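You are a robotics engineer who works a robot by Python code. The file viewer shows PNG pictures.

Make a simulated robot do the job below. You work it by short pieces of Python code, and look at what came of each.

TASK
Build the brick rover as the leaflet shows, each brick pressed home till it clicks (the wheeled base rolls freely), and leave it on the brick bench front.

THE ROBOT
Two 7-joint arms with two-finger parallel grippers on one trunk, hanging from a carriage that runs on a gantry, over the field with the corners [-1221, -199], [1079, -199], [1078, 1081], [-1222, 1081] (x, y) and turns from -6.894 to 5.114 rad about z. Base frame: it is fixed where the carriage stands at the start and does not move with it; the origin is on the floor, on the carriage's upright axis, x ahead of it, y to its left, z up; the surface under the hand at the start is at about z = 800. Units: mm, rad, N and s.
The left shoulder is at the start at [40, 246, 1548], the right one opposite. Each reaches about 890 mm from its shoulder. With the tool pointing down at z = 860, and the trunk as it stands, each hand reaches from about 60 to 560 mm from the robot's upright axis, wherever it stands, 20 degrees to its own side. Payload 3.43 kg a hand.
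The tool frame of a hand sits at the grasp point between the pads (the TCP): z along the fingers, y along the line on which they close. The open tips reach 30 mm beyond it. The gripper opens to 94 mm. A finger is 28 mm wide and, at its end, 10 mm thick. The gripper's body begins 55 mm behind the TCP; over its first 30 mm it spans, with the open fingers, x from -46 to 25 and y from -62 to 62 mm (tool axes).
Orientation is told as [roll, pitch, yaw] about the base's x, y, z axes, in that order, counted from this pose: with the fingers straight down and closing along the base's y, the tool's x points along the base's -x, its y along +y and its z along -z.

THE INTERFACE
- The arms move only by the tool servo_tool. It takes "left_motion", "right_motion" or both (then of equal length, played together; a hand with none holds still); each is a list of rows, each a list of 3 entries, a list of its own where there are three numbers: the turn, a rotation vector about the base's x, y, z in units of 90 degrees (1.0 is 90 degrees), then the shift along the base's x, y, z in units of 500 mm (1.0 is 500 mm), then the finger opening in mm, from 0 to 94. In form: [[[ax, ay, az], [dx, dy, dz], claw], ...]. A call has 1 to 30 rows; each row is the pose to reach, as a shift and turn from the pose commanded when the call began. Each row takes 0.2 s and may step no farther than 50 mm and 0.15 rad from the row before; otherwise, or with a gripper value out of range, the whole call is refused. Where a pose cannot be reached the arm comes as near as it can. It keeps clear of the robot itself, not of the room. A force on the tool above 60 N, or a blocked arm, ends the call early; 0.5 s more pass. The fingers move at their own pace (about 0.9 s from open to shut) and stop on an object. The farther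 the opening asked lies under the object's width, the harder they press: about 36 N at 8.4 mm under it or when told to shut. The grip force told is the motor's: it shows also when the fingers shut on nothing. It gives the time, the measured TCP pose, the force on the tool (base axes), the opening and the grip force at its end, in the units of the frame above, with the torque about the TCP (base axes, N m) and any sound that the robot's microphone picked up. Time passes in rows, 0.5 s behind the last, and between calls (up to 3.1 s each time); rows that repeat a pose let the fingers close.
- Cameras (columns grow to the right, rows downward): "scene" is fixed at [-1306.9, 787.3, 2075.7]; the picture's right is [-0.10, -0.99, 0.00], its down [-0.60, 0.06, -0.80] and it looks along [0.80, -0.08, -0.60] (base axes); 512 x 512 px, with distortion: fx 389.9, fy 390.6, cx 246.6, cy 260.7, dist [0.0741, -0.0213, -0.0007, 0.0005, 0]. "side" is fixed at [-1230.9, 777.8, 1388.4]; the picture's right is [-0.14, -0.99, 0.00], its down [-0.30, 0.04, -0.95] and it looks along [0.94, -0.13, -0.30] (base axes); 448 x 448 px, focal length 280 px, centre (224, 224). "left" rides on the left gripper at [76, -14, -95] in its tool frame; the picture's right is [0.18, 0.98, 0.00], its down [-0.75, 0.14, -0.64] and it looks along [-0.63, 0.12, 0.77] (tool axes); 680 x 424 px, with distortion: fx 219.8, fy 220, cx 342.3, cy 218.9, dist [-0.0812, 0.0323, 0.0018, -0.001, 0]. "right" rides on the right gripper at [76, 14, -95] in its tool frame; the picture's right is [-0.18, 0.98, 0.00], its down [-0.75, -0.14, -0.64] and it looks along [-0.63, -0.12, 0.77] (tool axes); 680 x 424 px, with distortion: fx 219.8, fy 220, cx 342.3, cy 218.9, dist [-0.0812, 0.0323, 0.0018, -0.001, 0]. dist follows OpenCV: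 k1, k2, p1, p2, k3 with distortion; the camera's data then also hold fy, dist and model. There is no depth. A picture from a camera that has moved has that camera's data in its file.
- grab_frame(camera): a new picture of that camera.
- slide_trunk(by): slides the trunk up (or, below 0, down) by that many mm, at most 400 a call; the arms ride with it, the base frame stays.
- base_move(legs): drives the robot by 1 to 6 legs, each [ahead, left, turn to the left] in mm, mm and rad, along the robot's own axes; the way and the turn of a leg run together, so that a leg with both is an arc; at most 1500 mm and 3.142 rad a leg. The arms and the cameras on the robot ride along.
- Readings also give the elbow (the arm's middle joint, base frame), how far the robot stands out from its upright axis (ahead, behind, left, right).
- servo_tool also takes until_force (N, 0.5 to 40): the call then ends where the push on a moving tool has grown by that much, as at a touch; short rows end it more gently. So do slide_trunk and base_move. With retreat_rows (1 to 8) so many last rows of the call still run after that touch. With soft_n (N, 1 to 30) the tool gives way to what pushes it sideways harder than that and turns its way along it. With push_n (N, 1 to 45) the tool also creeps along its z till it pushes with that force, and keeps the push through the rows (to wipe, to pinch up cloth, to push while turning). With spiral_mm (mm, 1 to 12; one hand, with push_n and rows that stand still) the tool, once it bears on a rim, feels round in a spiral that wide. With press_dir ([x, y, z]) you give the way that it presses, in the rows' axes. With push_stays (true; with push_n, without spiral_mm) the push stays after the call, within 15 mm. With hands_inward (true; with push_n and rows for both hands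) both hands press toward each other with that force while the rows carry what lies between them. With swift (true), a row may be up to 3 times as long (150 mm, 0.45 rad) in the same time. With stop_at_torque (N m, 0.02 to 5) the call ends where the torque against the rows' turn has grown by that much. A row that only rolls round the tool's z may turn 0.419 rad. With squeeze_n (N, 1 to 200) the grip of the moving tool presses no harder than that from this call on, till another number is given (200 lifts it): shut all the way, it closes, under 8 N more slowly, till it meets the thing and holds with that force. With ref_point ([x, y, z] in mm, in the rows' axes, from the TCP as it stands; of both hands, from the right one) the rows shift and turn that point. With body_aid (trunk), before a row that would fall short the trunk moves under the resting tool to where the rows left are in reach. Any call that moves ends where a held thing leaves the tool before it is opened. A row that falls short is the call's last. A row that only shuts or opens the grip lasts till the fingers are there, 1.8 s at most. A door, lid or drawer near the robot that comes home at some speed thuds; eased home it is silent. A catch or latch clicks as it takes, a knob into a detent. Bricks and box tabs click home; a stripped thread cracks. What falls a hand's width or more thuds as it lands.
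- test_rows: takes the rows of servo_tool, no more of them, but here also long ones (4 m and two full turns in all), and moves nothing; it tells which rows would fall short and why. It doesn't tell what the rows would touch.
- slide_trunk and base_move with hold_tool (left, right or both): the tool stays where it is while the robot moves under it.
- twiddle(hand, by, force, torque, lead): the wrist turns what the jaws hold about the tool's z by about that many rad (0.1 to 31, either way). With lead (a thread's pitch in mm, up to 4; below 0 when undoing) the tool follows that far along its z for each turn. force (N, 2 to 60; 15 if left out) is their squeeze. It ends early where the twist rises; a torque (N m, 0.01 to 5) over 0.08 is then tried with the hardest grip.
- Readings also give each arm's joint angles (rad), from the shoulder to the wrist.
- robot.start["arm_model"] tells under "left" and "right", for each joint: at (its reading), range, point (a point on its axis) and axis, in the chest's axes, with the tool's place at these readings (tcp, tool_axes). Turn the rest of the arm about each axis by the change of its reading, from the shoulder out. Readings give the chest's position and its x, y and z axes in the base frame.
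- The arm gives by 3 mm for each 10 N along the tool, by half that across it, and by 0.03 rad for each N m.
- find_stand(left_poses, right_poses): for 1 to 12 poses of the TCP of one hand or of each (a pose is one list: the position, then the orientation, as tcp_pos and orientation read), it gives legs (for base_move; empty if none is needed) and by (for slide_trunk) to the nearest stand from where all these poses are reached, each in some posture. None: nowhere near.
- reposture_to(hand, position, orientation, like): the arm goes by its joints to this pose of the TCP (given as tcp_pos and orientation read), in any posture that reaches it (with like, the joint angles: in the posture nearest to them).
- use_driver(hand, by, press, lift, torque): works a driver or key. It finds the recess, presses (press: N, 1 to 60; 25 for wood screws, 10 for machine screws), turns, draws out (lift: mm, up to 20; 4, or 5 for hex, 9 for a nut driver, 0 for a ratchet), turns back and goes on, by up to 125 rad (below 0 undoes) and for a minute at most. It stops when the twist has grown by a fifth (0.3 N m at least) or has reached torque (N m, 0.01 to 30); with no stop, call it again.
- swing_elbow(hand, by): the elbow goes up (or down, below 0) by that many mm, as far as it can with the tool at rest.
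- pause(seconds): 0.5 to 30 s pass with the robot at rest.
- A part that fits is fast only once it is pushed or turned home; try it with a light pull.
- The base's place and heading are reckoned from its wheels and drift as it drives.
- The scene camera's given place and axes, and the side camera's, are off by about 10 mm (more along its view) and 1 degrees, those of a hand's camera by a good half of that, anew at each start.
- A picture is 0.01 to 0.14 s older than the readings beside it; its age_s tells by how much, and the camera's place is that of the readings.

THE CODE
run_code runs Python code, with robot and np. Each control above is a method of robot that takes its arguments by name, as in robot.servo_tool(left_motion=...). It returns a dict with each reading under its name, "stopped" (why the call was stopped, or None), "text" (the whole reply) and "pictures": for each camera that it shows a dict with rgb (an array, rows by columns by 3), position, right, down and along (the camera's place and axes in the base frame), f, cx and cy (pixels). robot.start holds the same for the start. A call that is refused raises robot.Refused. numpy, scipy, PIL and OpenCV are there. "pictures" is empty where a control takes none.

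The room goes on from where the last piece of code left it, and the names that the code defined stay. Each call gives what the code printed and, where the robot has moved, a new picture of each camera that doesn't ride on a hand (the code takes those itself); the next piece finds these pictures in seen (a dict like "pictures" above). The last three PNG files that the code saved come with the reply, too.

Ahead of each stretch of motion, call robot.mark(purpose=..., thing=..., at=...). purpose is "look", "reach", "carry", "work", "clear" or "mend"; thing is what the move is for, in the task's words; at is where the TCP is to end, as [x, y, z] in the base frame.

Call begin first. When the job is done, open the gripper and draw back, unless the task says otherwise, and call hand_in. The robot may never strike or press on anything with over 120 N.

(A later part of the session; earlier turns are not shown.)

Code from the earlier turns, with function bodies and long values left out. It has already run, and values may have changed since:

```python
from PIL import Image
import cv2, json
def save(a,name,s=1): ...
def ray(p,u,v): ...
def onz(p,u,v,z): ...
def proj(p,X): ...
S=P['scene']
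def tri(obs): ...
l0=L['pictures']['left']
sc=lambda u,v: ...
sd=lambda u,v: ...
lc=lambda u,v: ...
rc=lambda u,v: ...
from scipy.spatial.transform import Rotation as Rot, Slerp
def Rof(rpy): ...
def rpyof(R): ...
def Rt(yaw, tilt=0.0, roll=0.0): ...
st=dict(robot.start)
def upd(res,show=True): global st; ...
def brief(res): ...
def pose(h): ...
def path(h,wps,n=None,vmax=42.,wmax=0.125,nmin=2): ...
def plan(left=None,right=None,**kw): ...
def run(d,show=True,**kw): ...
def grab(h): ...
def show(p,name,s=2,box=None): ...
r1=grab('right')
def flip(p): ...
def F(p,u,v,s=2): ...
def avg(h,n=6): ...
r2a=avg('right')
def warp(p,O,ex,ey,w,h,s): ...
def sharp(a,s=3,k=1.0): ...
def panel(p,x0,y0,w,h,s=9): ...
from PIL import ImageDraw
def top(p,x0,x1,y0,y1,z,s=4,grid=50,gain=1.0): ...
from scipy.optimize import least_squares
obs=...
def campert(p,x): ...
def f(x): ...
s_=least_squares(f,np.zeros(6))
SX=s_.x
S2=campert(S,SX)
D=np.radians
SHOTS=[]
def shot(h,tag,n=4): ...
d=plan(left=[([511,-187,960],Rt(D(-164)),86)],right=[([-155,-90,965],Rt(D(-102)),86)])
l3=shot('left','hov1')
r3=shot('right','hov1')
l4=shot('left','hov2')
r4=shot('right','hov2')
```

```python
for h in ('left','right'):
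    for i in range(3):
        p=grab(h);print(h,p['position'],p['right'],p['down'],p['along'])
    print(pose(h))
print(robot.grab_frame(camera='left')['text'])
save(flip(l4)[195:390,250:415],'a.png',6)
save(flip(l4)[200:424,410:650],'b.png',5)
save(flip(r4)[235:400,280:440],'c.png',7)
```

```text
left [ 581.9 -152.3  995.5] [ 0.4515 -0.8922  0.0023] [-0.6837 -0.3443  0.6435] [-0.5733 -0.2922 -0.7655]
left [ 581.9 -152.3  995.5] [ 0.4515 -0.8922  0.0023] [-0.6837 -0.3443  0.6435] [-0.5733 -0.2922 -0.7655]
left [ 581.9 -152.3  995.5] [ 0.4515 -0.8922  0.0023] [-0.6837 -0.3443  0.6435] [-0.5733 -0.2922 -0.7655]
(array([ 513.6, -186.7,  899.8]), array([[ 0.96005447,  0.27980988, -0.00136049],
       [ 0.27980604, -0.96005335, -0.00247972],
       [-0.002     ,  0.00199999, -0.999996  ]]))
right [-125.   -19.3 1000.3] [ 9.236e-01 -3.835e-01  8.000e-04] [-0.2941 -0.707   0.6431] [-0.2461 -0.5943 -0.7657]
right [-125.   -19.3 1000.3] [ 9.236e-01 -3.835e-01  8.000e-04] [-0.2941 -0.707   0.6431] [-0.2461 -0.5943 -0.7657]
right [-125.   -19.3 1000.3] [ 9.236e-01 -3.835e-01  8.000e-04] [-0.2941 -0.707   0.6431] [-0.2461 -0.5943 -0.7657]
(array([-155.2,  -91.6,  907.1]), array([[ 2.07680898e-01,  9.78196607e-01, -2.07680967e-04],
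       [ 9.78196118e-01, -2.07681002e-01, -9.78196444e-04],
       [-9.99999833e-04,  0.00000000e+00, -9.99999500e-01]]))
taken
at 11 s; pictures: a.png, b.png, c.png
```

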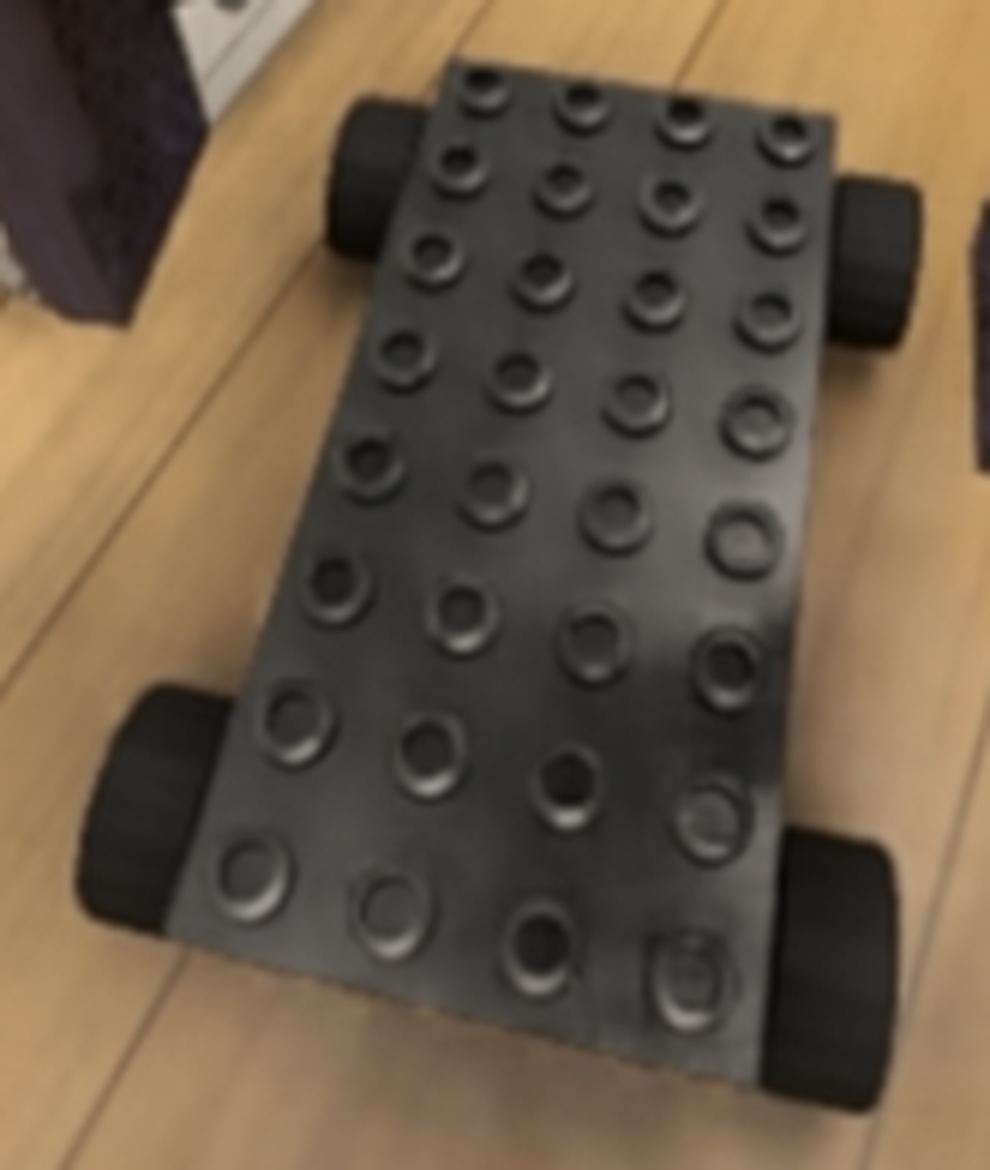

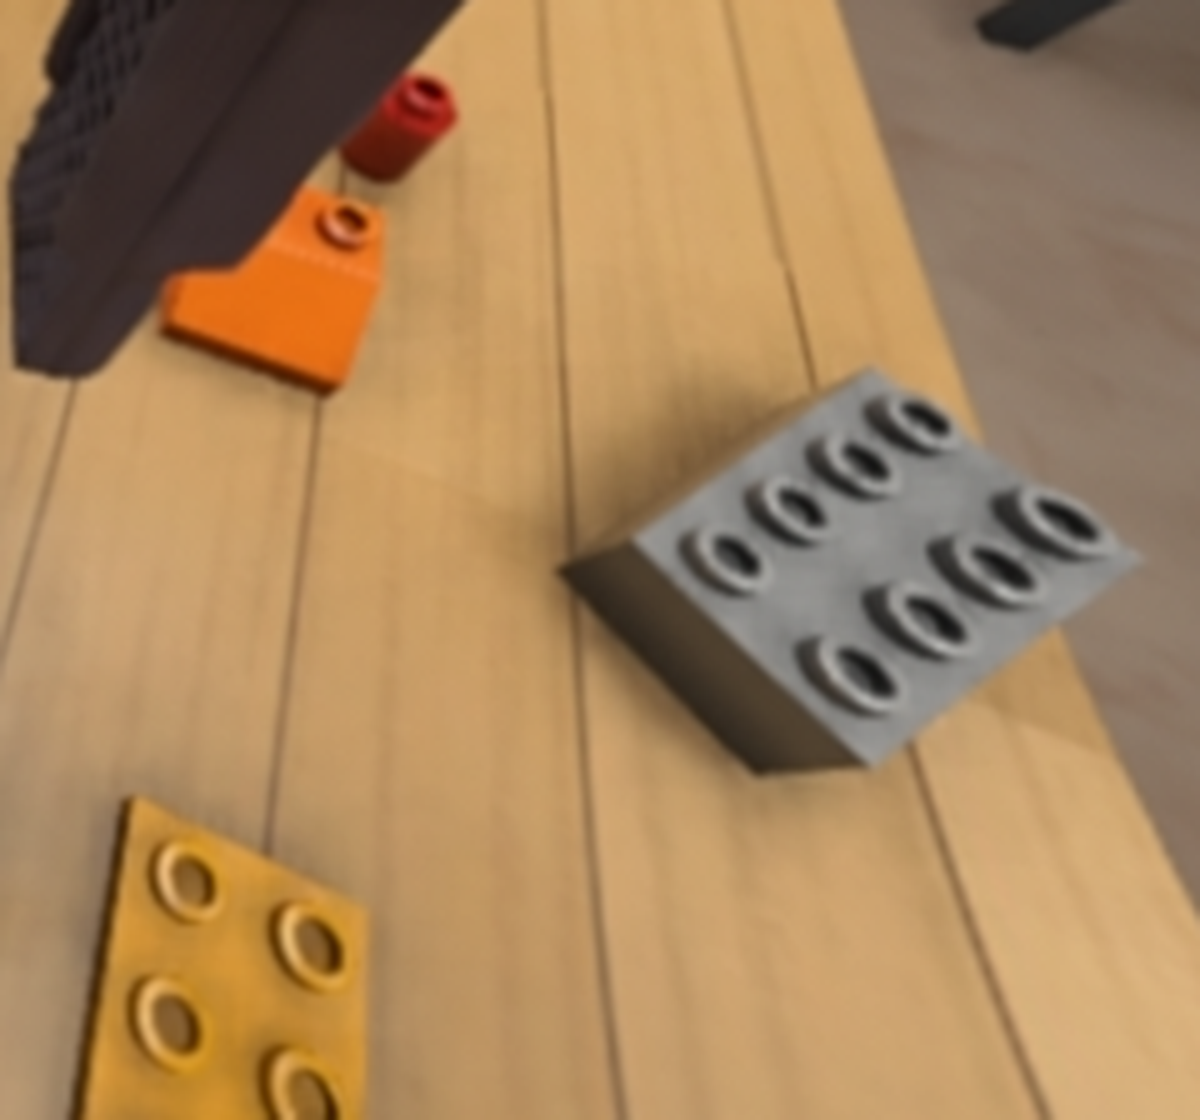

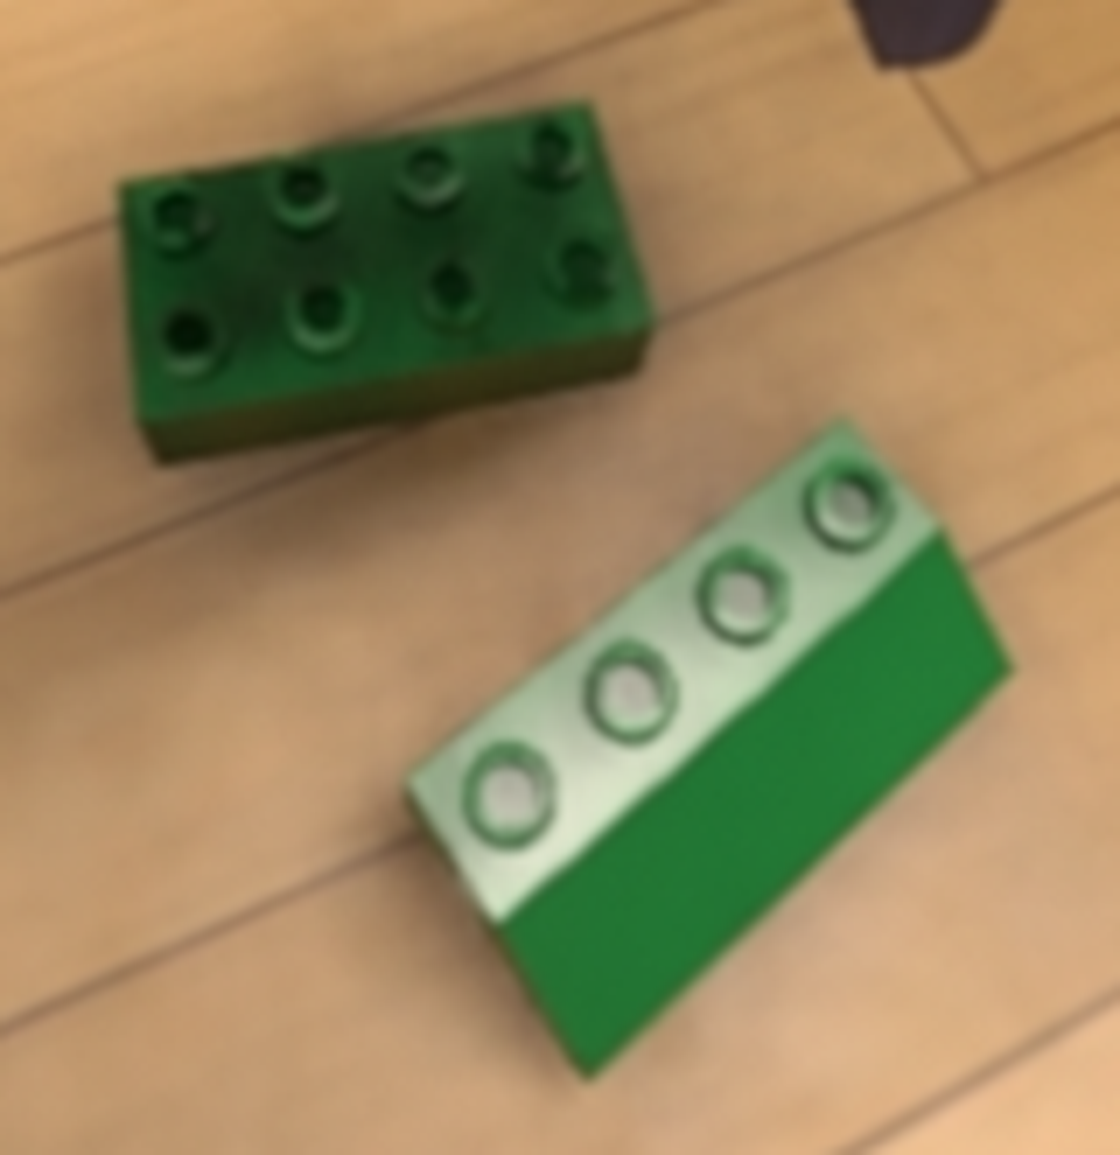

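```python
from scipy.spatial import ConvexHull
from scipy.ndimage import map_coordinates
DIM=dict(P=16.0,gap=0.2,H=19.2,Hp=6.4,Ht=6.4,lip=3.5,Hb=33.0,Tb=12.0,sh=4.5,sr=4.7,rr=7.7)
def boxv(lx,ly,z0,z1): return np.array([[x*lx/2,y*ly/2,z] for z in (z0,z1) for x,y in ((-1,-1),(1,-1),(1,1),(-1,1))],float)
BOXF=[[3,2,1,0],[4,5,6,7],[0,1,5,4],[1,2,6,5],[2,3,7,6],[3,0,4,7]]
def geom(kind,dm=None):
    """verts, faces, studs; origin at the bottom centre, x along the rover's length"""
    dm=dm or DIM;P_=dm['P'];g=dm['gap']
    t,nx,ny=kind
    lx,ly=nx*P_-g,ny*P_-g
    grid=lambda z,xs=None:[[(i-(nx-1)/2)*P_,(j-(ny-1)/2)*P_,z] for i in (xs or range(nx)) for j in range(ny)]
    if t=='brick': return boxv(lx,ly,0,dm['H']),BOXF,grid(dm['H'])
    if t=='plate': return boxv(lx,ly,0,dm['Hp']),BOXF,grid(dm['Hp'])
    if t=='tile': return boxv(lx,ly,0,dm['Ht']),BOXF,[]
    if t=='base': return boxv(lx,ly,dm['Hb']-dm['Tb'],dm['Hb']),BOXF,grid(dm['Hb'])
    if t=='slope':   # falls toward +x
        pr=[(-lx/2,0),(lx/2,0),(lx/2,dm['lip']),(dm.get('sx',0),dm['H']),(-lx/2,dm['H'])]
        v=np.array([[x,y,z] for y in (-ly/2,ly/2) for x,z in pr],float)
        F_=[[0,1,2,3,4],[9,8,7,6,5]]+[[i,i+5,(i+1)%5+5,(i+1)%5] for i in range(5)]
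        return v,F_,grid(dm['H'],[0])
    if t=='round':
        n=24;a=np.arange(n)*2*np.pi/n
        v=np.array([[dm['rr']*np.cos(b),dm['rr']*np.sin(b),z] for z in (0,dm['H']) for b in a])
        F_=[list(range(n))[::-1],list(range(n,2*n))]+[[i,(i+1)%n,(i+1)%n+n,i+n] for i in range(n)]
        return v,F_,[[0,0,dm['H']]]
def planes(v,F_):
    c=v.mean(0);out=[]
    for f_ in F_:
        n=np.cross(v[f_[1]]-v[f_[0]],v[f_[2]]-v[f_[1]]);n/=np.linalg.norm(n)
        if n@(v[f_[0]]-c)<0:n=-n
        out.append(np.r_[n,-n@v[f_[0]]])
    return np.array(out)
def T4(R=None,t=None):
    T=np.eye(4)
    if R is not None:T[:3,:3]=R
    if t is not None:T[:3,3]=t
    return T
def Tz(x,y,z,yaw): return T4(Rot.from_euler('z',yaw).as_matrix(),[x,y,z])
def T6(x): return T4(Rot.from_rotvec(x[:3]).as_matrix(),x[3:6])
def ap(T,X): return np.asarray(X)@T[:3,:3].T+T[:3,3]
inv=np.linalg.inv
def hull(v): return np.unique(ConvexHull(v).equations.round(6),axis=0)
def hits(o,X,pl):
    """does the segment o->X pass through the convex body pl"""
    d_=X-o;num=-(pl[:,:3]@o+pl[:,3]);den=d_@pl[:,:3].T
    with np.errstate(divide='ignore',invalid='ignore'): t=num/den
    tin=np.where(den<0,t,-np.inf).max(1);tout=np.where(den>0,t,np.inf).min(1)
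    return (tin<tout)&(tin<1-1e-4)&(tout>0)
def cylv(c,r,h,axis=2,n=10):
    a=np.arange(n)*2*np.pi/n;v=np.array([[r*np.cos(b),r*np.sin(b),z] for z in (0,h) for b in a])
    if axis==1:v=v[:,[0,2,1]]
    return v+np.array(c)
def occluders(kind):
    v,F_,studs=geom(kind);out=[planes(v,F_)]
    for s_ in studs: out.append(hull(cylv(s_,DIM['sr']+1.0,DIM['sh']+0.7)))
    if kind[0]=='base':
        for sx in(-1,1):
            for y0 in(-49,33): out.append(hull(cylv([sx*49.5,y0,14.5],16,16,1,16)))
    return out
_occ={}
def occ(kind):
    if kind not in _occ:_occ[kind]=occluders(kind)
    return _occ[kind]
def fingers(w,m=1.5):
    out=[]
    for s_ in(-1,1):
        v=[[x*(hw+m),s_*y,z] for x in(-1,1) for hw,y0,y1,z in((14,0,24,-55),(14,0,20,0),(14,0,13,15),(9,0,10,30+m)) for y in (w/2+y0-m*0.3,w/2+y1+m)]
        out.append(hull(np.array(v,float)))
    out.append(hull(np.array([[x,y,z] for x in(-46,27) for y in(-64,64) for z in(-90,-53)],float)))
    return out
def camT(p):
    M=np.array([p['right'],p['down'],p['along']],float).T;u,_,vt=np.linalg.svd(M);return T4(u@vt,p['position'])
def pj(p,Xc):
    x=Xc[:,0]/Xc[:,2];y=Xc[:,1]/Xc[:,2];r2_=x*x+y*y
    k1,k2,p1,p2,k3=p['dist'];f_=1+k1*r2_+k2*r2_**2
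    return np.c_[(x*f_+2*p1*x*y+p2*(r2_+2*x*x))*p['f']+p['cx'],(y*f_+p1*(r2_+2*y*y)+2*p2*x*y)*p['fy']+p['cy']]
# nominal hand-eye from the readings
HE0={}
for h,ps in(('left',[l3,l4]),('right',[r3,r4])):
    for p in ps: print(h,(inv(T4(p['Rt'],p['tcp']))@camT(p)).round(4)[:3].tolist())
for h,sg in(('left',-1),('right',1)):
    al=np.array([-0.6305,-sg*0.1182,0.7671]);al/=np.linalg.norm(al)
    ri=np.array([-sg*0.1843,0.9829,0]);ri-=al*(ri@al);ri/=np.linalg.norm(ri)
    HE0[h]=T4(np.array([ri,np.cross(al,ri),al]).T,[76,14*sg,-95]);print(HE0[h].round(4))
HE={h:HE0[h].copy() for h in HE0}
def edges(kind):
    v,F_,_=geom(kind);E={}
    for fi,f_ in enumerate(F_):
        for a,b in zip(f_,f_[1:]+f_[:1]):E.setdefault((min(a,b),max(a,b)),[]).append(fi)
    return E
def measure(p,Tc,Tt,objs,name,rad=3.0,step=1.3,minc=4.,hide=None):
    """edge points of objs[name] in picture p. objs: name->(kind,T). Tc camera pose, Tt tool pose"""
    kind,T=objs[name];v,F_,_=geom(kind);pl=planes(v,F_);o=ap(inv(T),Tc[:3,3])
    front=pl[:,:3]@o+pl[:,3]>0
    A=[];B=[];S_=[];sil=[]
    Tco=inv(Tc)@T
    for (a,b),fs in edges(kind).items():
        nf=front[fs].sum()
        if nf==0:continue
        rnd=kind[0]=='round'
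        if rnd and nf==2 and min(fs)>1:continue
        if (ap(Tco,v[[a,b]])[:,2]<20).any():continue
        uv=pj(p,ap(Tco,v[[a,b]]));Lp=np.linalg.norm(uv[0]-uv[1])
        if rnd and min(fs)<=1: ss=[.5]
        else:
            if Lp<6:continue
            ss=np.linspace(2.5/Lp,1-2.5/Lp,max(1,int((Lp-5)/step)))
        for s_ in ss:A.append(a);B.append(b);S_.append(s_);sil.append(nf==1)
    if not A:return None
    A=np.array(A);B=np.array(B);S_=np.array(S_);sil=np.array(sil)
    X=v[A]*(1-S_[:,None])+v[B]*S_[:,None];dX=(v[B]-v[A]);dX/=np.linalg.norm(dX,axis=1)[:,None]
    Xc=ap(Tco,X);uv=pj(p,Xc);tg=pj(p,ap(Tco,X+.1*dX))-uv;tg/=np.linalg.norm(tg,axis=1)[:,None];nr=np.c_[-tg[:,1],tg[:,0]]
    ok=(uv[:,0]>6)&(uv[:,0]<673)&(uv[:,1]>6)&(uv[:,1]<417)&(np.hypot(Xc[:,0],Xc[:,1])/Xc[:,2]<1.75)
    Xw=ap(T,X);ow=Tc[:3,3]
    for n2,(k2,T2) in objs.items():
        if np.linalg.norm(T2[:3,3]-T[:3,3])>190:continue
        Ti=inv(T2);o2=ap(Ti,ow);X2=ap(Ti,Xw+(ow-Xw)/np.linalg.norm(ow-Xw,axis=1)[:,None]*0.5)
        for i,pl2 in enumerate(occ(k2)):
            if n2==name and i==0:continue
            ok&=~hits(o2,X2,pl2)
    if Tt is not None:
        Ti=inv(Tt)
        for pl2 in fingers(p['w']):ok&=~hits(ap(Ti,ow),ap(Ti,Xw),pl2)
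    # drop points with another edge of the model close by
    eid=A*100+B
    dd=np.linalg.norm(uv[:,None]-uv[None],axis=2);par=np.abs(tg@tg.T)>.85
    if kind[0]!='round':
        near=((dd<2.6)&par&(eid[:,None]!=eid[None])).any(1);ok&=~near
    if hide is not None: ok&=~hide(X,sil)
    if ok.sum()==0:return None
    A,B,S_,uv,tg,nr,sil=[z[ok] for z in(A,B,S_,uv,tg,nr,sil)]
    if 'flt' not in p:p['flt']=[cv2.GaussianBlur(p['rgb'][...,c].astype(np.float32),(0,0),0.5) for c in range(3)]
    ts=np.arange(-rad-1,rad+1.01,.25)
    prof=0
    for off in(-1,0,1):
        q=uv[:,None]+ts[None,:,None]*nr[:,None]+off*tg[:,None]
        prof=prof+np.stack([map_coordinates(p['flt'][c],[q[...,1],q[...,0]],order=3,mode='nearest',prefilter=False) for c in range(3)],-1)/3
    g=np.linalg.norm(prof[:,4:]-prof[:,:-4],axis=2);tt=ts[2:-2]
    pk=(g[:,1:-1]>=g[:,:-2])&(g[:,1:-1]>g[:,2:])
    sc_=np.where(pk,g[:,1:-1]*np.exp(-.5*(tt[1:-1]/(rad*.7))**2),0);i=sc_.argmax(1)+1;r_=np.arange(len(i))
    gm,g0,gp=g[r_,i-1],g[r_,i],g[r_,i+1]
    t=tt[i]+.25*.5*(gm-gp)/np.minimum(gm-2*g0+gp,-1e-6)
    good=(sc_.max(1)>0)&(g0>minc)
    if good.sum()==0:return None
    return dict(name=name,kind=kind,A=A[good],B=B[good],S=S_[good],uv=(uv+t[:,None]*nr)[good],n=nr[good],w=np.minimum(g0[good]/25,1),sil=sil[good])
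def resid(p,Tc,T,m,dm=None):
    v=geom(m['kind'],dm)[0];X=v[m['A']]*(1-m['S'][:,None])+v[m['B']]*m['S'][:,None]
    return ((pj(p,ap(inv(Tc)@T,X))-m['uv'])*m['n']).sum(1)
def overlay(p,Tc,objs,ms=(),names=None,s=6,pad=14,gain=1.3,studs=True):
    names=names or list(objs);lines=[]
    for n in names:
        kind,T=objs[n];v,F_,sd_=geom(kind);pl=planes(v,F_);o=ap(inv(T),Tc[:3,3]);front=pl[:,:3]@o+pl[:,3]>0
        for (a,b),fs in edges(kind).items():
            if front[fs].any() and not(kind[0]=='round' and front[fs].all() and min(fs)>1):lines.append(pj(p,ap(inv(Tc)@T,np.linspace(v[a],v[b],8))))
        if studs:
            for c in sd_:
                a=np.linspace(0,2*np.pi,20);lines.append(pj(p,ap(inv(Tc)@T,np.array(c)+np.c_[DIM['sr']*np.cos(a),DIM['sr']*np.sin(a),DIM['sh']+0*a])))
    al=np.clip(np.vstack(lines),[0,0],[679,423]);u0,v0=np.maximum(al.min(0)-pad,0).astype(int);u1,v1=np.minimum(al.max(0)+pad,[680,424]).astype(int)
    s=min(s,1400/(u1-u0),1300/(v1-v0))
    a=(255*(p['rgb'][v0:v1,u0:u1]/255.)**(1/gain)).astype(np.uint8);a=cv2.resize(a,None,fx=s,fy=s,interpolation=cv2.INTER_CUBIC)
    cv=lambda uv:((np.clip(uv,-2000,2000)-[u0,v0]+.5)*s-.5)
    for l_ in lines:cv2.polylines(a,[(cv(l_)*16).astype(np.int32)],False,(0,255,255),1,cv2.LINE_AA,4)
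    for m in ms:
        if m is not None:
            for q in cv(m['uv']):cv2.circle(a,(int(round(q[0])),int(round(q[1]))),1,(255,0,255),-1)
    return np.ascontiguousarray(a[::-1,::-1])
save(top(l4,350,640,-260,50,822,4),'a.png');save(top(r3,-240,120,-290,40,820,3.6),'b.png')
```

```text
left [[0.1839, -0.753, -0.6317, 76.6447], [0.9829, 0.1406, 0.1186, -14.9548], [-0.0005, -0.6428, 0.7661, -95.1836]]
left [[0.1838, -0.754, -0.6306, 75.0056], [0.983, 0.1405, 0.1185, -13.7234], [-0.0007, -0.6417, 0.767, -95.8778]]
right [[-0.1838, -0.7539, -0.6308, 75.4985], [0.983, -0.1411, -0.1177, 13.8891], [-0.0003, -0.6417, 0.7669, -94.848]]
right [[-0.1833, -0.7533, -0.6316, 76.9023], [0.9831, -0.1409, -0.1173, 14.5262], [-0.0006, -0.6424, 0.7664, -93.2769]]
[[  0.1843  -0.754   -0.6305  76.    ]
 [  0.9829   0.1414   0.1182 -14.    ]
 [  0.      -0.6415   0.7671 -95.    ]
 [  0.       0.       0.       1.    ]]
[[ -0.1843  -0.754   -0.6305  76.    ]
 [  0.9829  -0.1414  -0.1182  14.    ]
 [ -0.      -0.6415   0.7671 -95.    ]
 [  0.       0.       0.       1.    ]]
at 11 s; pictures: a.png, b.png
```

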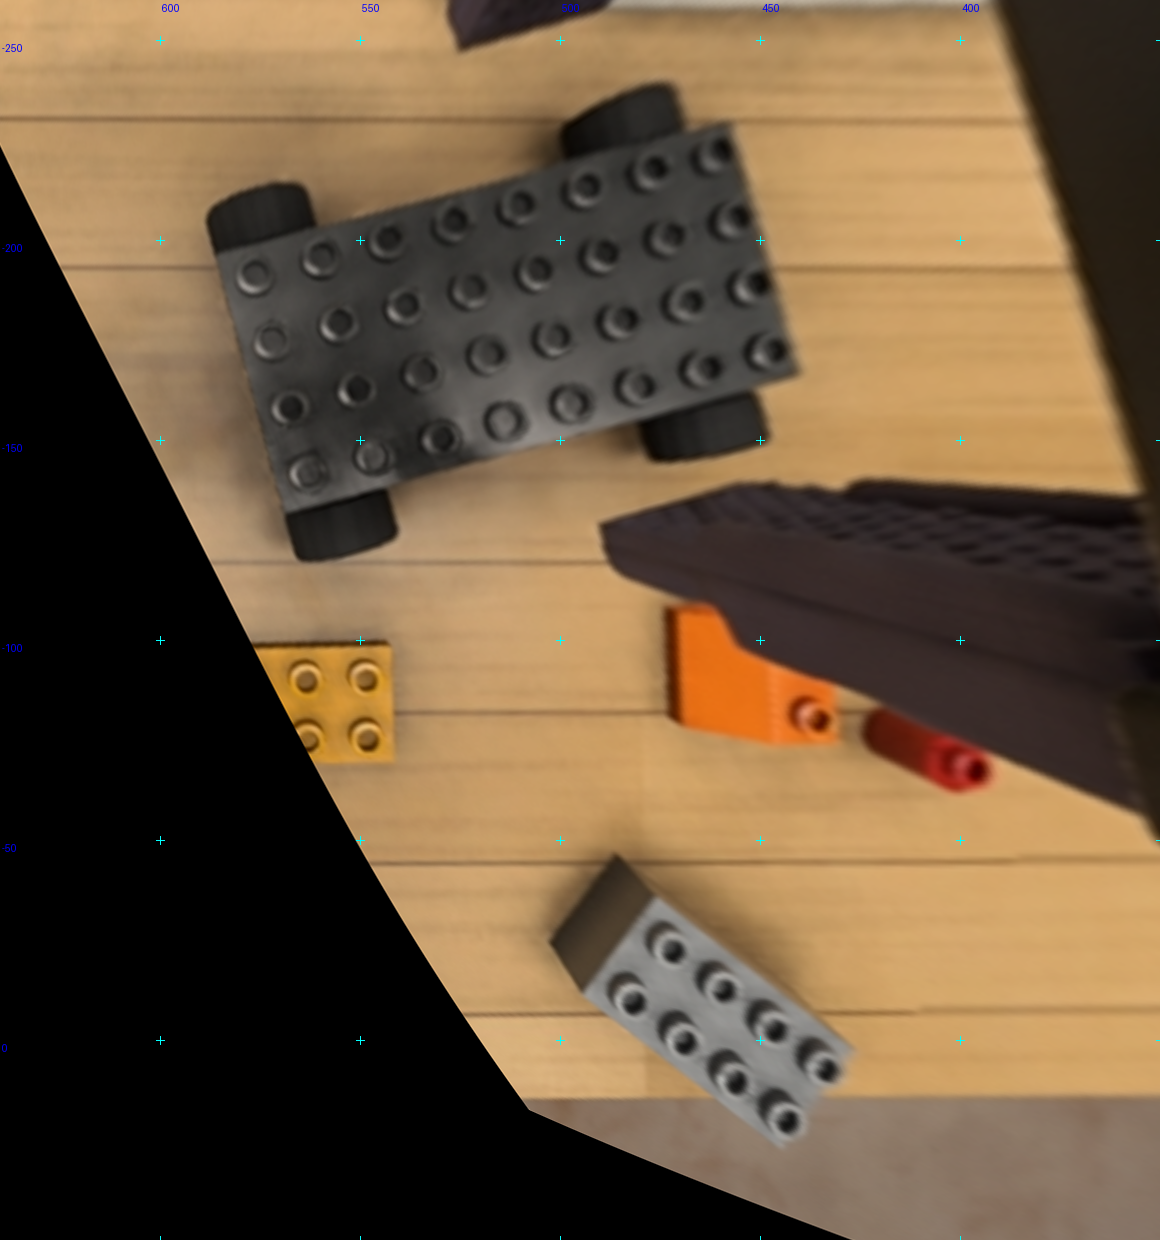

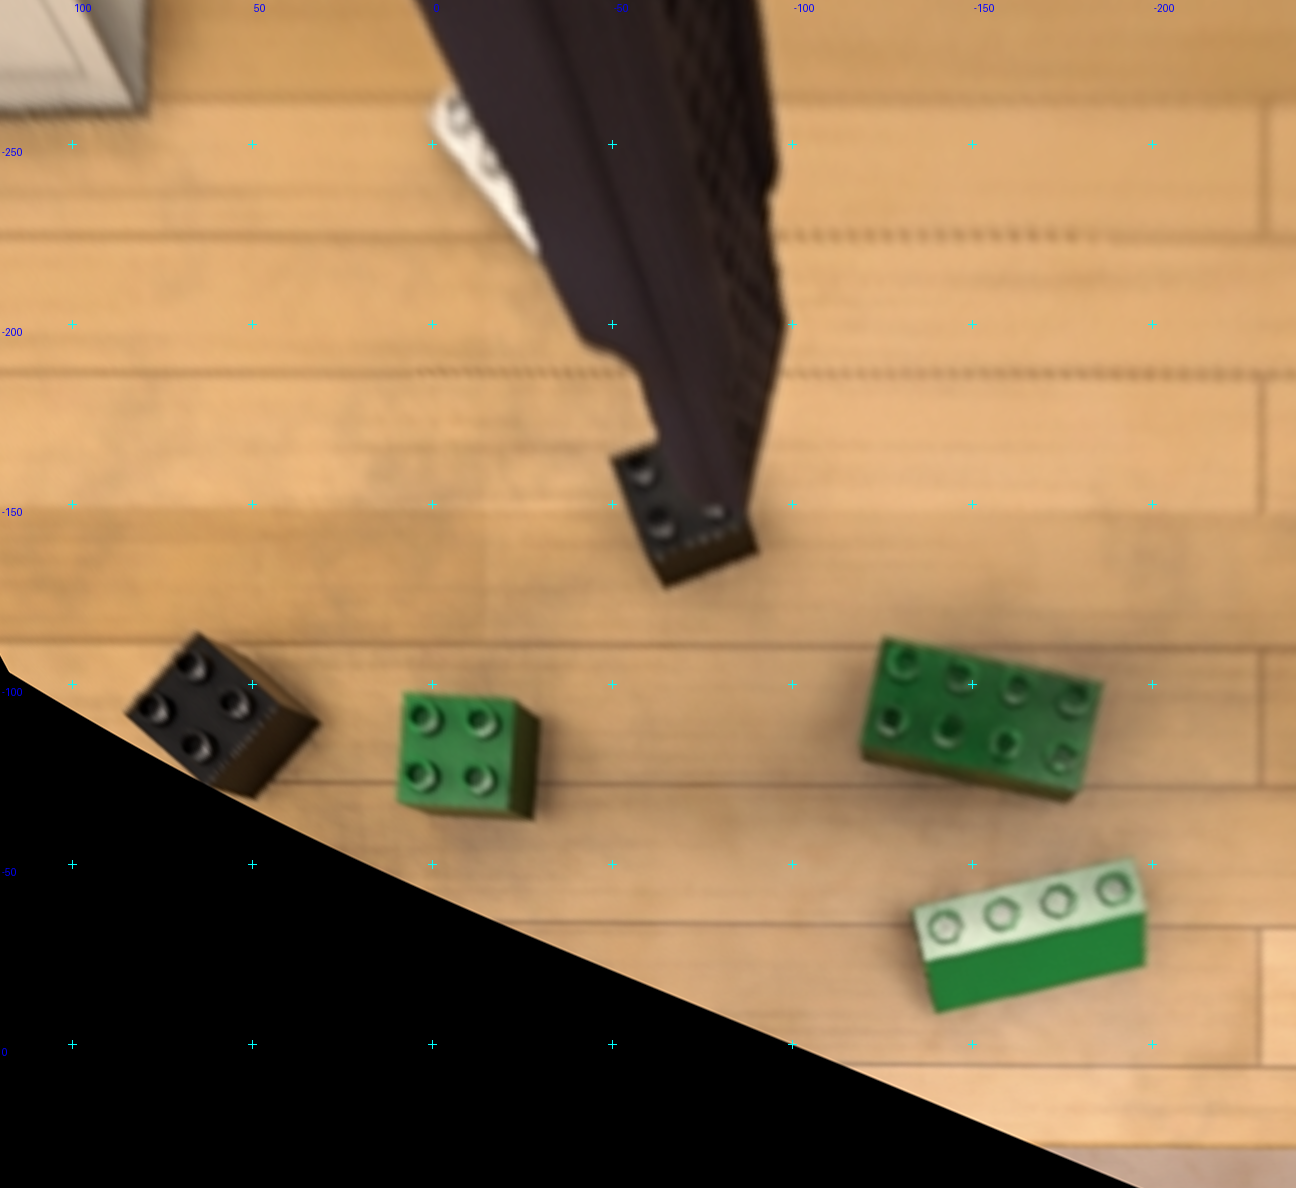

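```python
ZT=800.0
OB={'base':[('base',8,4),514,-180,14.5],'grey':[('brick',4,2),460,-5,-38],'orange':[('slope',2,2),446,-91,0],'yellow':[('plate',4,2),556,-86,0],
    'red1':[('round',1,1),395,-74,0],'red2':[('round',1,1),576,-5,0],'greenA':[('brick',2,4),668,-112,67],'tile':[('tile',2,2),745,-142,0],
    'greenB':[('brick',2,4),-153,-92,78],'gslope':[('slope',2,4),-167,-30,103],'green22':[('brick',2,2),-6,-82,-3],'black1':[('brick',2,2),60,-93,-42],
    'black2':[('brick',2,2),-69,-153,20],'wplate':[('plate',4,2),-22,-255,-53],'wbrick':[('brick',2,4),40,-8,0]}
def world(): return {n:(o[0],Tz(o[1],o[2],ZT,D(o[3]))) for n,o in OB.items()}
def toolT(p):
    T1=camT(p)@inv(HE0[p['h']])
    if 'tcp' not in p:return T1
    T2=T4(p['Rt'],p['tcp'])
    return T4(Rot.from_matrix(np.array([T1[:3,:3],T2[:3,:3]])).mean().as_matrix(),(T1[:3,3]+T2[:3,3])/2)
def fit_on_table(p,name,rads=(9,6,4,3,2.5),free_z=False):
    Tt=toolT(p);Tc=Tt@HE[p['h']];ob=world();o=OB[name];x=np.array([o[1],o[2],D(o[3]),ZT]);x0=x.copy()
    for rad in rads:
        ob[name]=(o[0],Tz(x[0],x[1],x[3],x[2]))
        m=measure(p,Tc,Tt,ob,name,rad=rad)
        if m is None:return None
        f=lambda y:np.r_[resid(p,Tc,Tz(y[0],y[1],y[3],y[2]),m)*m['w'],(y-x0)/[30,30,.5,10 if free_z else .001]]
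        x=least_squares(f,x,loss='soft_l1',f_scale=.4,x_scale=[1,1,.02,1]).x
    r=resid(p,Tc,Tz(x[0],x[1],x[3],x[2]),m)
    return x,len(r),np.median(np.abs(r))
for p,ns in((l3,['base','grey','orange','yellow','red1','red2']),(l4,['base','grey','orange','yellow','red1']),(r3,['greenB','gslope','green22','black1','black2']),(r4,['greenB','gslope','green22','black1'])):
    for n in ns:
        r=fit_on_table(p,n,free_z=True)
        if r:print(p['h'],p['tag'],n,r[0][:2].round(1),round(np.degrees(r[0][2]),1),round(r[0][3],1),r[1],round(r[2],2))
save(overlay(l3,toolT(l3)@HE['left'],world(),names=['base','grey','orange','yellow','red1','red2']),'a.png')
save(overlay(r3,toolT(r3)@HE['right'],world(),names=['greenB','gslope','green22','black1','black2']),'b.png')
```

```text
left hov1 base [ 517.3 -177.9] 14.8 796.3 216 0.13
left hov1 grey [455.2  -1.2] -37.6 795.4 106 0.19
left hov1 orange [413.  -69.1] 3.3 750.7 41 0.27
left hov1 yellow [554.8 -86.8] 2.9 800.0 49 0.49
left hov1 red1 [387.4 -60.7] -5.2 784.5 25 0.15
left hov2 base [ 516.8 -179.4] 14.9 796.4 259 0.15
left hov2 grey [445.2  13.2] -37.3 776.7 176 0.55
left hov2 orange [444.8 -89. ] 7.0 803.2 37 0.18
left hov2 yellow [565.2 -86.2] 5.6 798.9 46 1.07
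left hov2 red1 [391.4 -64.6] 3.9 792.8 23 0.1
right hov1 greenB [-153.3  -93.2] 78.0 795.1 155 0.16
right hov1 gslope [-169.4  -29.8] 102.9 794.2 156 0.16
right hov1 green22 [ -3.  -82.9] -3.6 793.8 135 0.07
right hov1 black1 [ 70.7 -95.4] -41.3 792.2 154 0.24
right hov1 black2 [ -66.8 -158.7] 21.0 791.9 57 0.22
right hov2 greenB [-153.1  -93.8] 78.2 796.2 189 0.15
right hov2 gslope [-168.9  -30.3] 103.0 796.5 204 0.3
right hov2 green22 [ -2.6 -83.5] -3.5 794.7 205 0.11
right hov2 black1 [ 72.6 -96.8] -41.5 791.8 199 0.1
at 11 s; pictures: a.png, b.png
```

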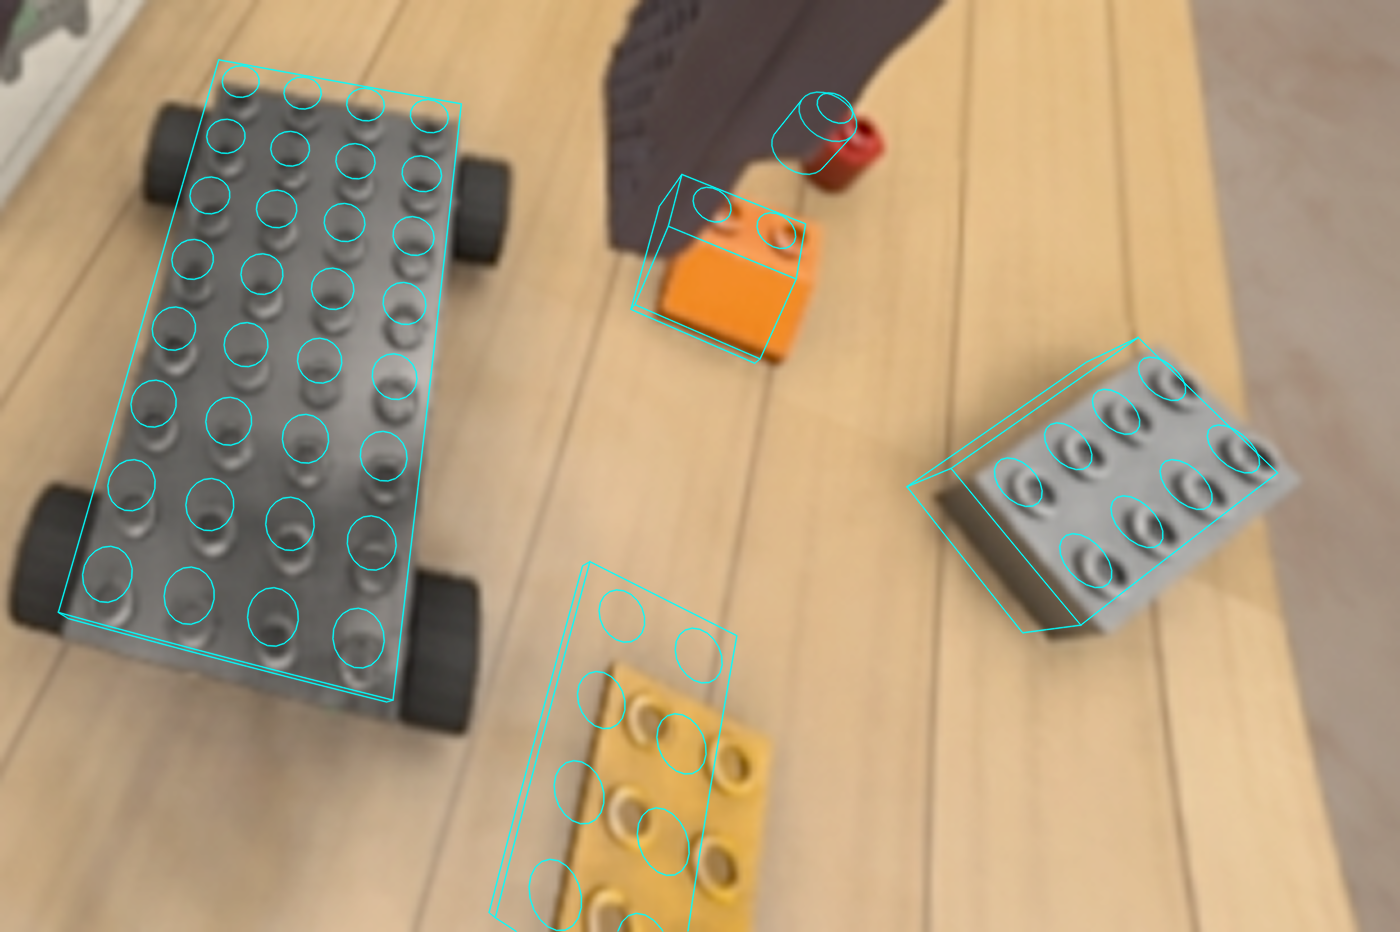

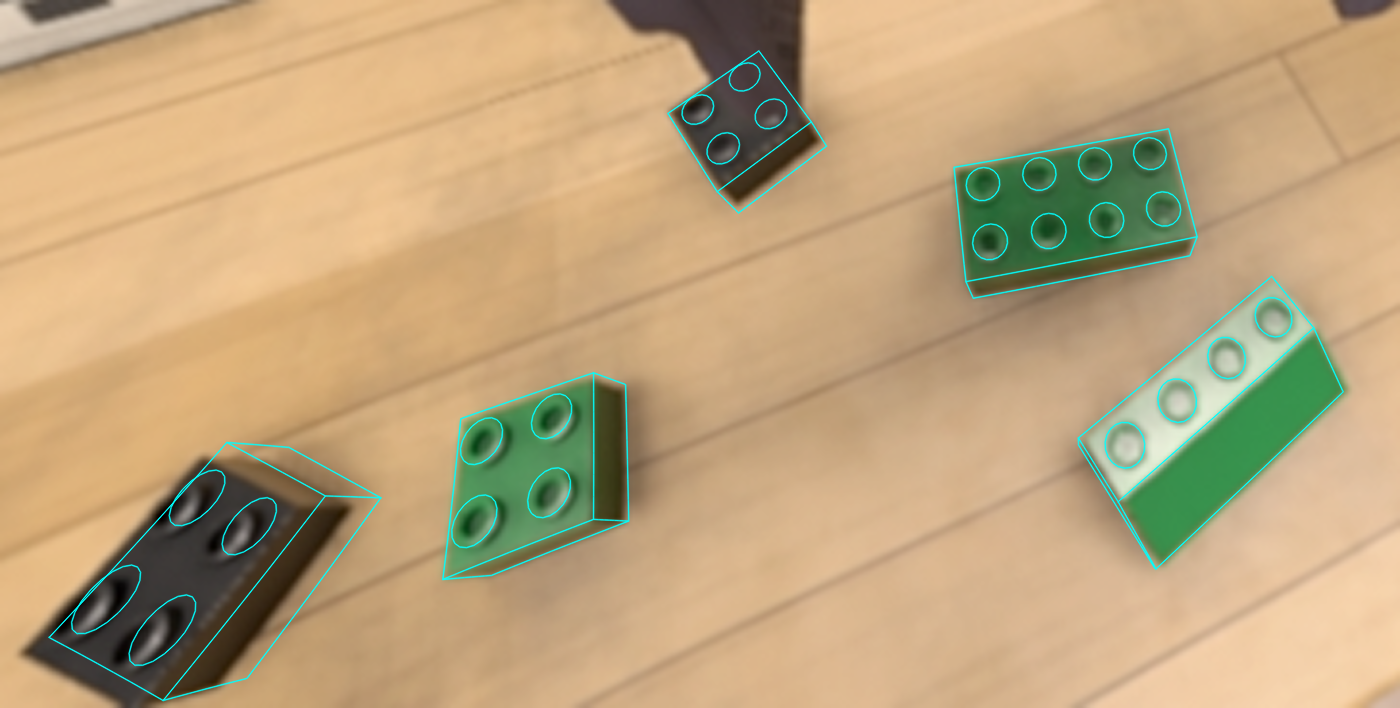

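```python
PAR={};PRI={}
def setp(k,val,sig,mean=None):
    PAR[k]=np.array(val,float).ravel();PRI[k]=(np.array(val if mean is None else mean,float).ravel(),np.array(sig,float)*np.ones(len(PAR[k])))
for h in('left','right'):setp('he'+h,np.zeros(6),[.008]*3+[4]*3)
setp('zt',[797],[5],[800]);setp('pre',np.zeros(3),[6,6,.008])
DK=['P','gap','H','Hp','Ht','lip','Hb','Tb','rr']
setp('dim',[DIM[k] for k in DK],[.001,.3,1,2,2,2,4,4,.5])
INST={}
def add_table(key,kind,x,y,yaw):
    INST[key]=dict(kind=kind,par='table');setp('o'+key,[x,y,yaw],[30,30,1])
for n,o in OB.items():add_table(n,o[0],o[1],o[2],D(o[3]))
def dims(Q): d_=dict(DIM);d_.update(zip(DK,Q['dim']));return d_
def toolP(p,Q):
    T=p['T0']@T6(Q['s%d'%p['id']])
    if p.get('pre'):x=Q['pre'];T=Tz(300+x[0],-100+x[1],0,x[2])@Tz(-300,100,0,0)@T
    return T
def heP(h,Q): return HE0[h]@T6(Q['he'+h])
def camP(p,Q): return toolP(p,Q)@heP(p['h'],Q)
def instT(key,p,Q):
    I=INST[key]
    if I['par']=='table':x=Q['o'+key];return Tz(x[0],x[1],Q['zt'][0],x[2])
    if I['par']=='tool':return toolP(p,Q)@I['T0']@T6(Q['o'+key])
    return instT(I['par'],p,Q)@I['off'](dims(Q))
def instK(key):
    I=INST[key]
    return ['o'+key,'zt'] if I['par']=='table' else ['o'+key] if I['par']=='tool' else instK(I['par'])
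BS=[]
def reg(p,fit,others=(),h=None,pre=False,sig=(.0012,.5)):
    if h:p['h']=h;p['w']=94.
    p['id']=len(BS);p['pre']=pre;p['T0']=toolT(p);p['fit']=list(fit);p['all']=list(fit)+list(others);p['ms']={}
    setp('s%d'%p['id'],np.zeros(6),[sig[0]]*3+[sig[1]]*3);BS.append(p);return p
def scene(p): return {k:(INST[k]['kind'],instT(k,p,PAR)) for k in p['all']}
def remeasure(p,rad,keys=None):
    ob=scene(p);Tt=toolP(p,PAR);Tc=camP(p,PAR)
    for k in keys or p['fit']:p['ms'][k]=measure(p,Tc,Tt,ob,k,rad=rad,hide=INST[k].get('hide'))
def solve(shots,free,iters=4,c=.5):
    free=[k for k in free if k in PAR];off={};n=0
    for k in free:off[k]=n;n+=len(PAR[k])
    for it in range(iters):
        Hs=np.zeros((n,n));g=np.zeros(n)
        for k in free:
            sl=slice(off[k],off[k]+len(PAR[k]));Hs[sl,sl]+=np.diag(1/PRI[k][1]**2);g[sl]+=(PAR[k]-PRI[k][0])/PRI[k][1]**2
        for p in shots:
            for key,m in p['ms'].items():
                if m is None:continue
                ks=[k for k in dict.fromkeys(['s%d'%p['id'],'he'+p['h'],'dim']+(['pre'] if p['pre'] else [])+instK(key)) if k in off]
                if not ks:continue
                fn=lambda:resid(p,camP(p,PAR),instT(key,p,PAR),m,dims(PAR))
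                r=fn();J=[];idx=[]
                for k in ks:
                    for i in range(len(PAR[k])):
                        PAR[k][i]+=1e-5;J.append((fn()-r)/1e-5);PAR[k][i]-=1e-5;idx.append(off[k]+i)
                J=np.array(J).T
                _,iv,cnt=np.unique(m['A']*100+m['B'],return_inverse=True,return_counts=True)
                nn=cnt[iv] if m['kind'][0]!='round' else 6
                w=m['w']**2/(1+(r/c)**2)/(.2**2+nn*.07**2)
                Hs[np.ix_(idx,idx)]+=J.T@(J*w[:,None]);g[idx]+=J.T@(w*r)
        dx=-np.linalg.solve(Hs,g)
        for k in free:PAR[k]+=dx[off[k]:off[k]+len(PAR[k])]
    if 'dim' in free:DIM.update(zip(DK,PAR['dim']));_occ.clear()
    for h in HE:HE[h]=heP(h,PAR)
    Cv=np.linalg.inv(Hs);return {k:np.sqrt(np.diag(Cv))[off[k]:off[k]+len(PAR[k])] for k in free}
def search(p,key,span=14,dyaw=(0,)):
    """coarse search of a thing on the table by edge strength"""
    kind=INST[key]['kind'];ob=scene(p);Tc=camP(p,PAR)
    m=measure(p,Tc,toolP(p,PAR),ob,key,rad=12,minc=0)
    if m is None:return
    v=geom(kind)[0];X=v[m['A']]*(1-m['S'][:,None])+v[m['B']]*m['S'][:,None]
    im=cv2.GaussianBlur(p['rgb'].astype(np.float32),(0,0),1.0);gx=cv2.Sobel(im,-1,1,0)/8;gy=cv2.Sobel(im,-1,0,1)/8
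    x0=PAR['o'+key].copy();best=(-1,None);Ti=inv(Tc)
    for dw in dyaw:
        Xw=ap(Tz(x0[0],x0[1],PAR['zt'][0],x0[2]+D(dw)),X)
        for dx in np.arange(-span,span+.1,1):
            for dy in np.arange(-span,span+.1,1):
                uv=np.clip(pj(p,ap(Ti,Xw+[dx,dy,0])).round().astype(int),0,[679,423])
                s_=np.sqrt(np.linalg.norm(gx[uv[:,1],uv[:,0]]*m['n'][:,:1]+gy[uv[:,1],uv[:,0]]*m['n'][:,1:],axis=1)).mean()
                if s_>best[0]:best=(s_,x0+[dx,dy,D(dw)])
    PAR['o'+key][:]=best[1];PRI['o'+key][0][:]=best[1]
def report(shots):
    for p in shots:
        print(p['id'],p['h'],PAR['s%d'%p['id']][3:].round(2),{k:(len(m['w']),round(float(np.median(np.abs(resid(p,camP(p,PAR),instT(k,p,PAR),m)))),2)) for k,m in p['ms'].items() if m is not None})
def ov(p,names=None,**kw):
    names=names or p['fit'];return overlay(p,camP(p,PAR),scene(p),[p['ms'].get(k) for k in names],names,**kw)
reg(l3,['base','grey','orange','yellow','red1']);reg(l4,['base','grey','orange','yellow','red1'])
reg(r3,['greenB','gslope','green22','black1','black2']);reg(r4,['greenB','gslope','green22','black1','black2'])
for p in(l3,r3):
    for k in p['fit']:search(p,k)
def allfree(shots):
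    return list(dict.fromkeys(['heleft','heright','zt','pre','dim']+['s%d'%p['id'] for p in shots]+[k for p in shots for f_ in p['fit'] for k in instK(f_)]))
for rad in(5,3,2.5):
    for p in BS:remeasure(p,rad)
    sg=solve(BS,allfree(BS),3)
report(BS)
for k in('heleft','heright','zt','dim'):print(k,PAR[k].round(4),sg[k].round(4))
save(ov(l4),'a.png');save(ov(r4),'b.png')
```

```text
0 left [-0.37  0.22  0.18] {'base': (213, 0.13), 'grey': (114, 0.1), 'orange': (44, 0.35), 'yellow': (56, 0.05), 'red1': (22, 0.14)}
1 left [ 0.37 -0.22 -0.18] {'base': (258, 0.13), 'grey': (224, 0.13), 'orange': (81, 0.04), 'yellow': (168, 0.05), 'red1': (19, 0.06)}
2 right [-0.25  0.19 -0.26] {'greenB': (154, 0.09), 'gslope': (157, 0.14), 'green22': (130, 0.08), 'black1': (153, 0.21), 'black2': (55, 0.13)}
3 right [ 0.25 -0.19  0.25] {'greenB': (185, 0.07), 'gslope': (207, 0.21), 'green22': (203, 0.11), 'black1': (200, 0.13), 'black2': (38, 0.06)}
heleft [-0.0082  0.0088  0.0076 -0.3109 -0.1137 -0.0854] [2.4000e-03 5.5000e-03 6.3000e-03 3.8337e+00 3.3479e+00 3.1255e+00]
heright [-0.0017  0.0028  0.0024 -0.0809  0.2926 -0.4248] [1.8000e-03 5.2000e-03 6.2000e-03 3.8336e+00 3.3443e+00 3.1139e+00]
zt [799.2481] [2.514]
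dim [16.      0.6729 18.4277  6.1194  6.4     6.1408 31.9179 12.      7.6314] [1.000e-03 8.480e-02 7.170e-02 1.916e-01 2.000e+00 1.641e-01 7.076e-01
 4.000e+00 3.030e-01]
at 11 s; pictures: a.png, b.png
```

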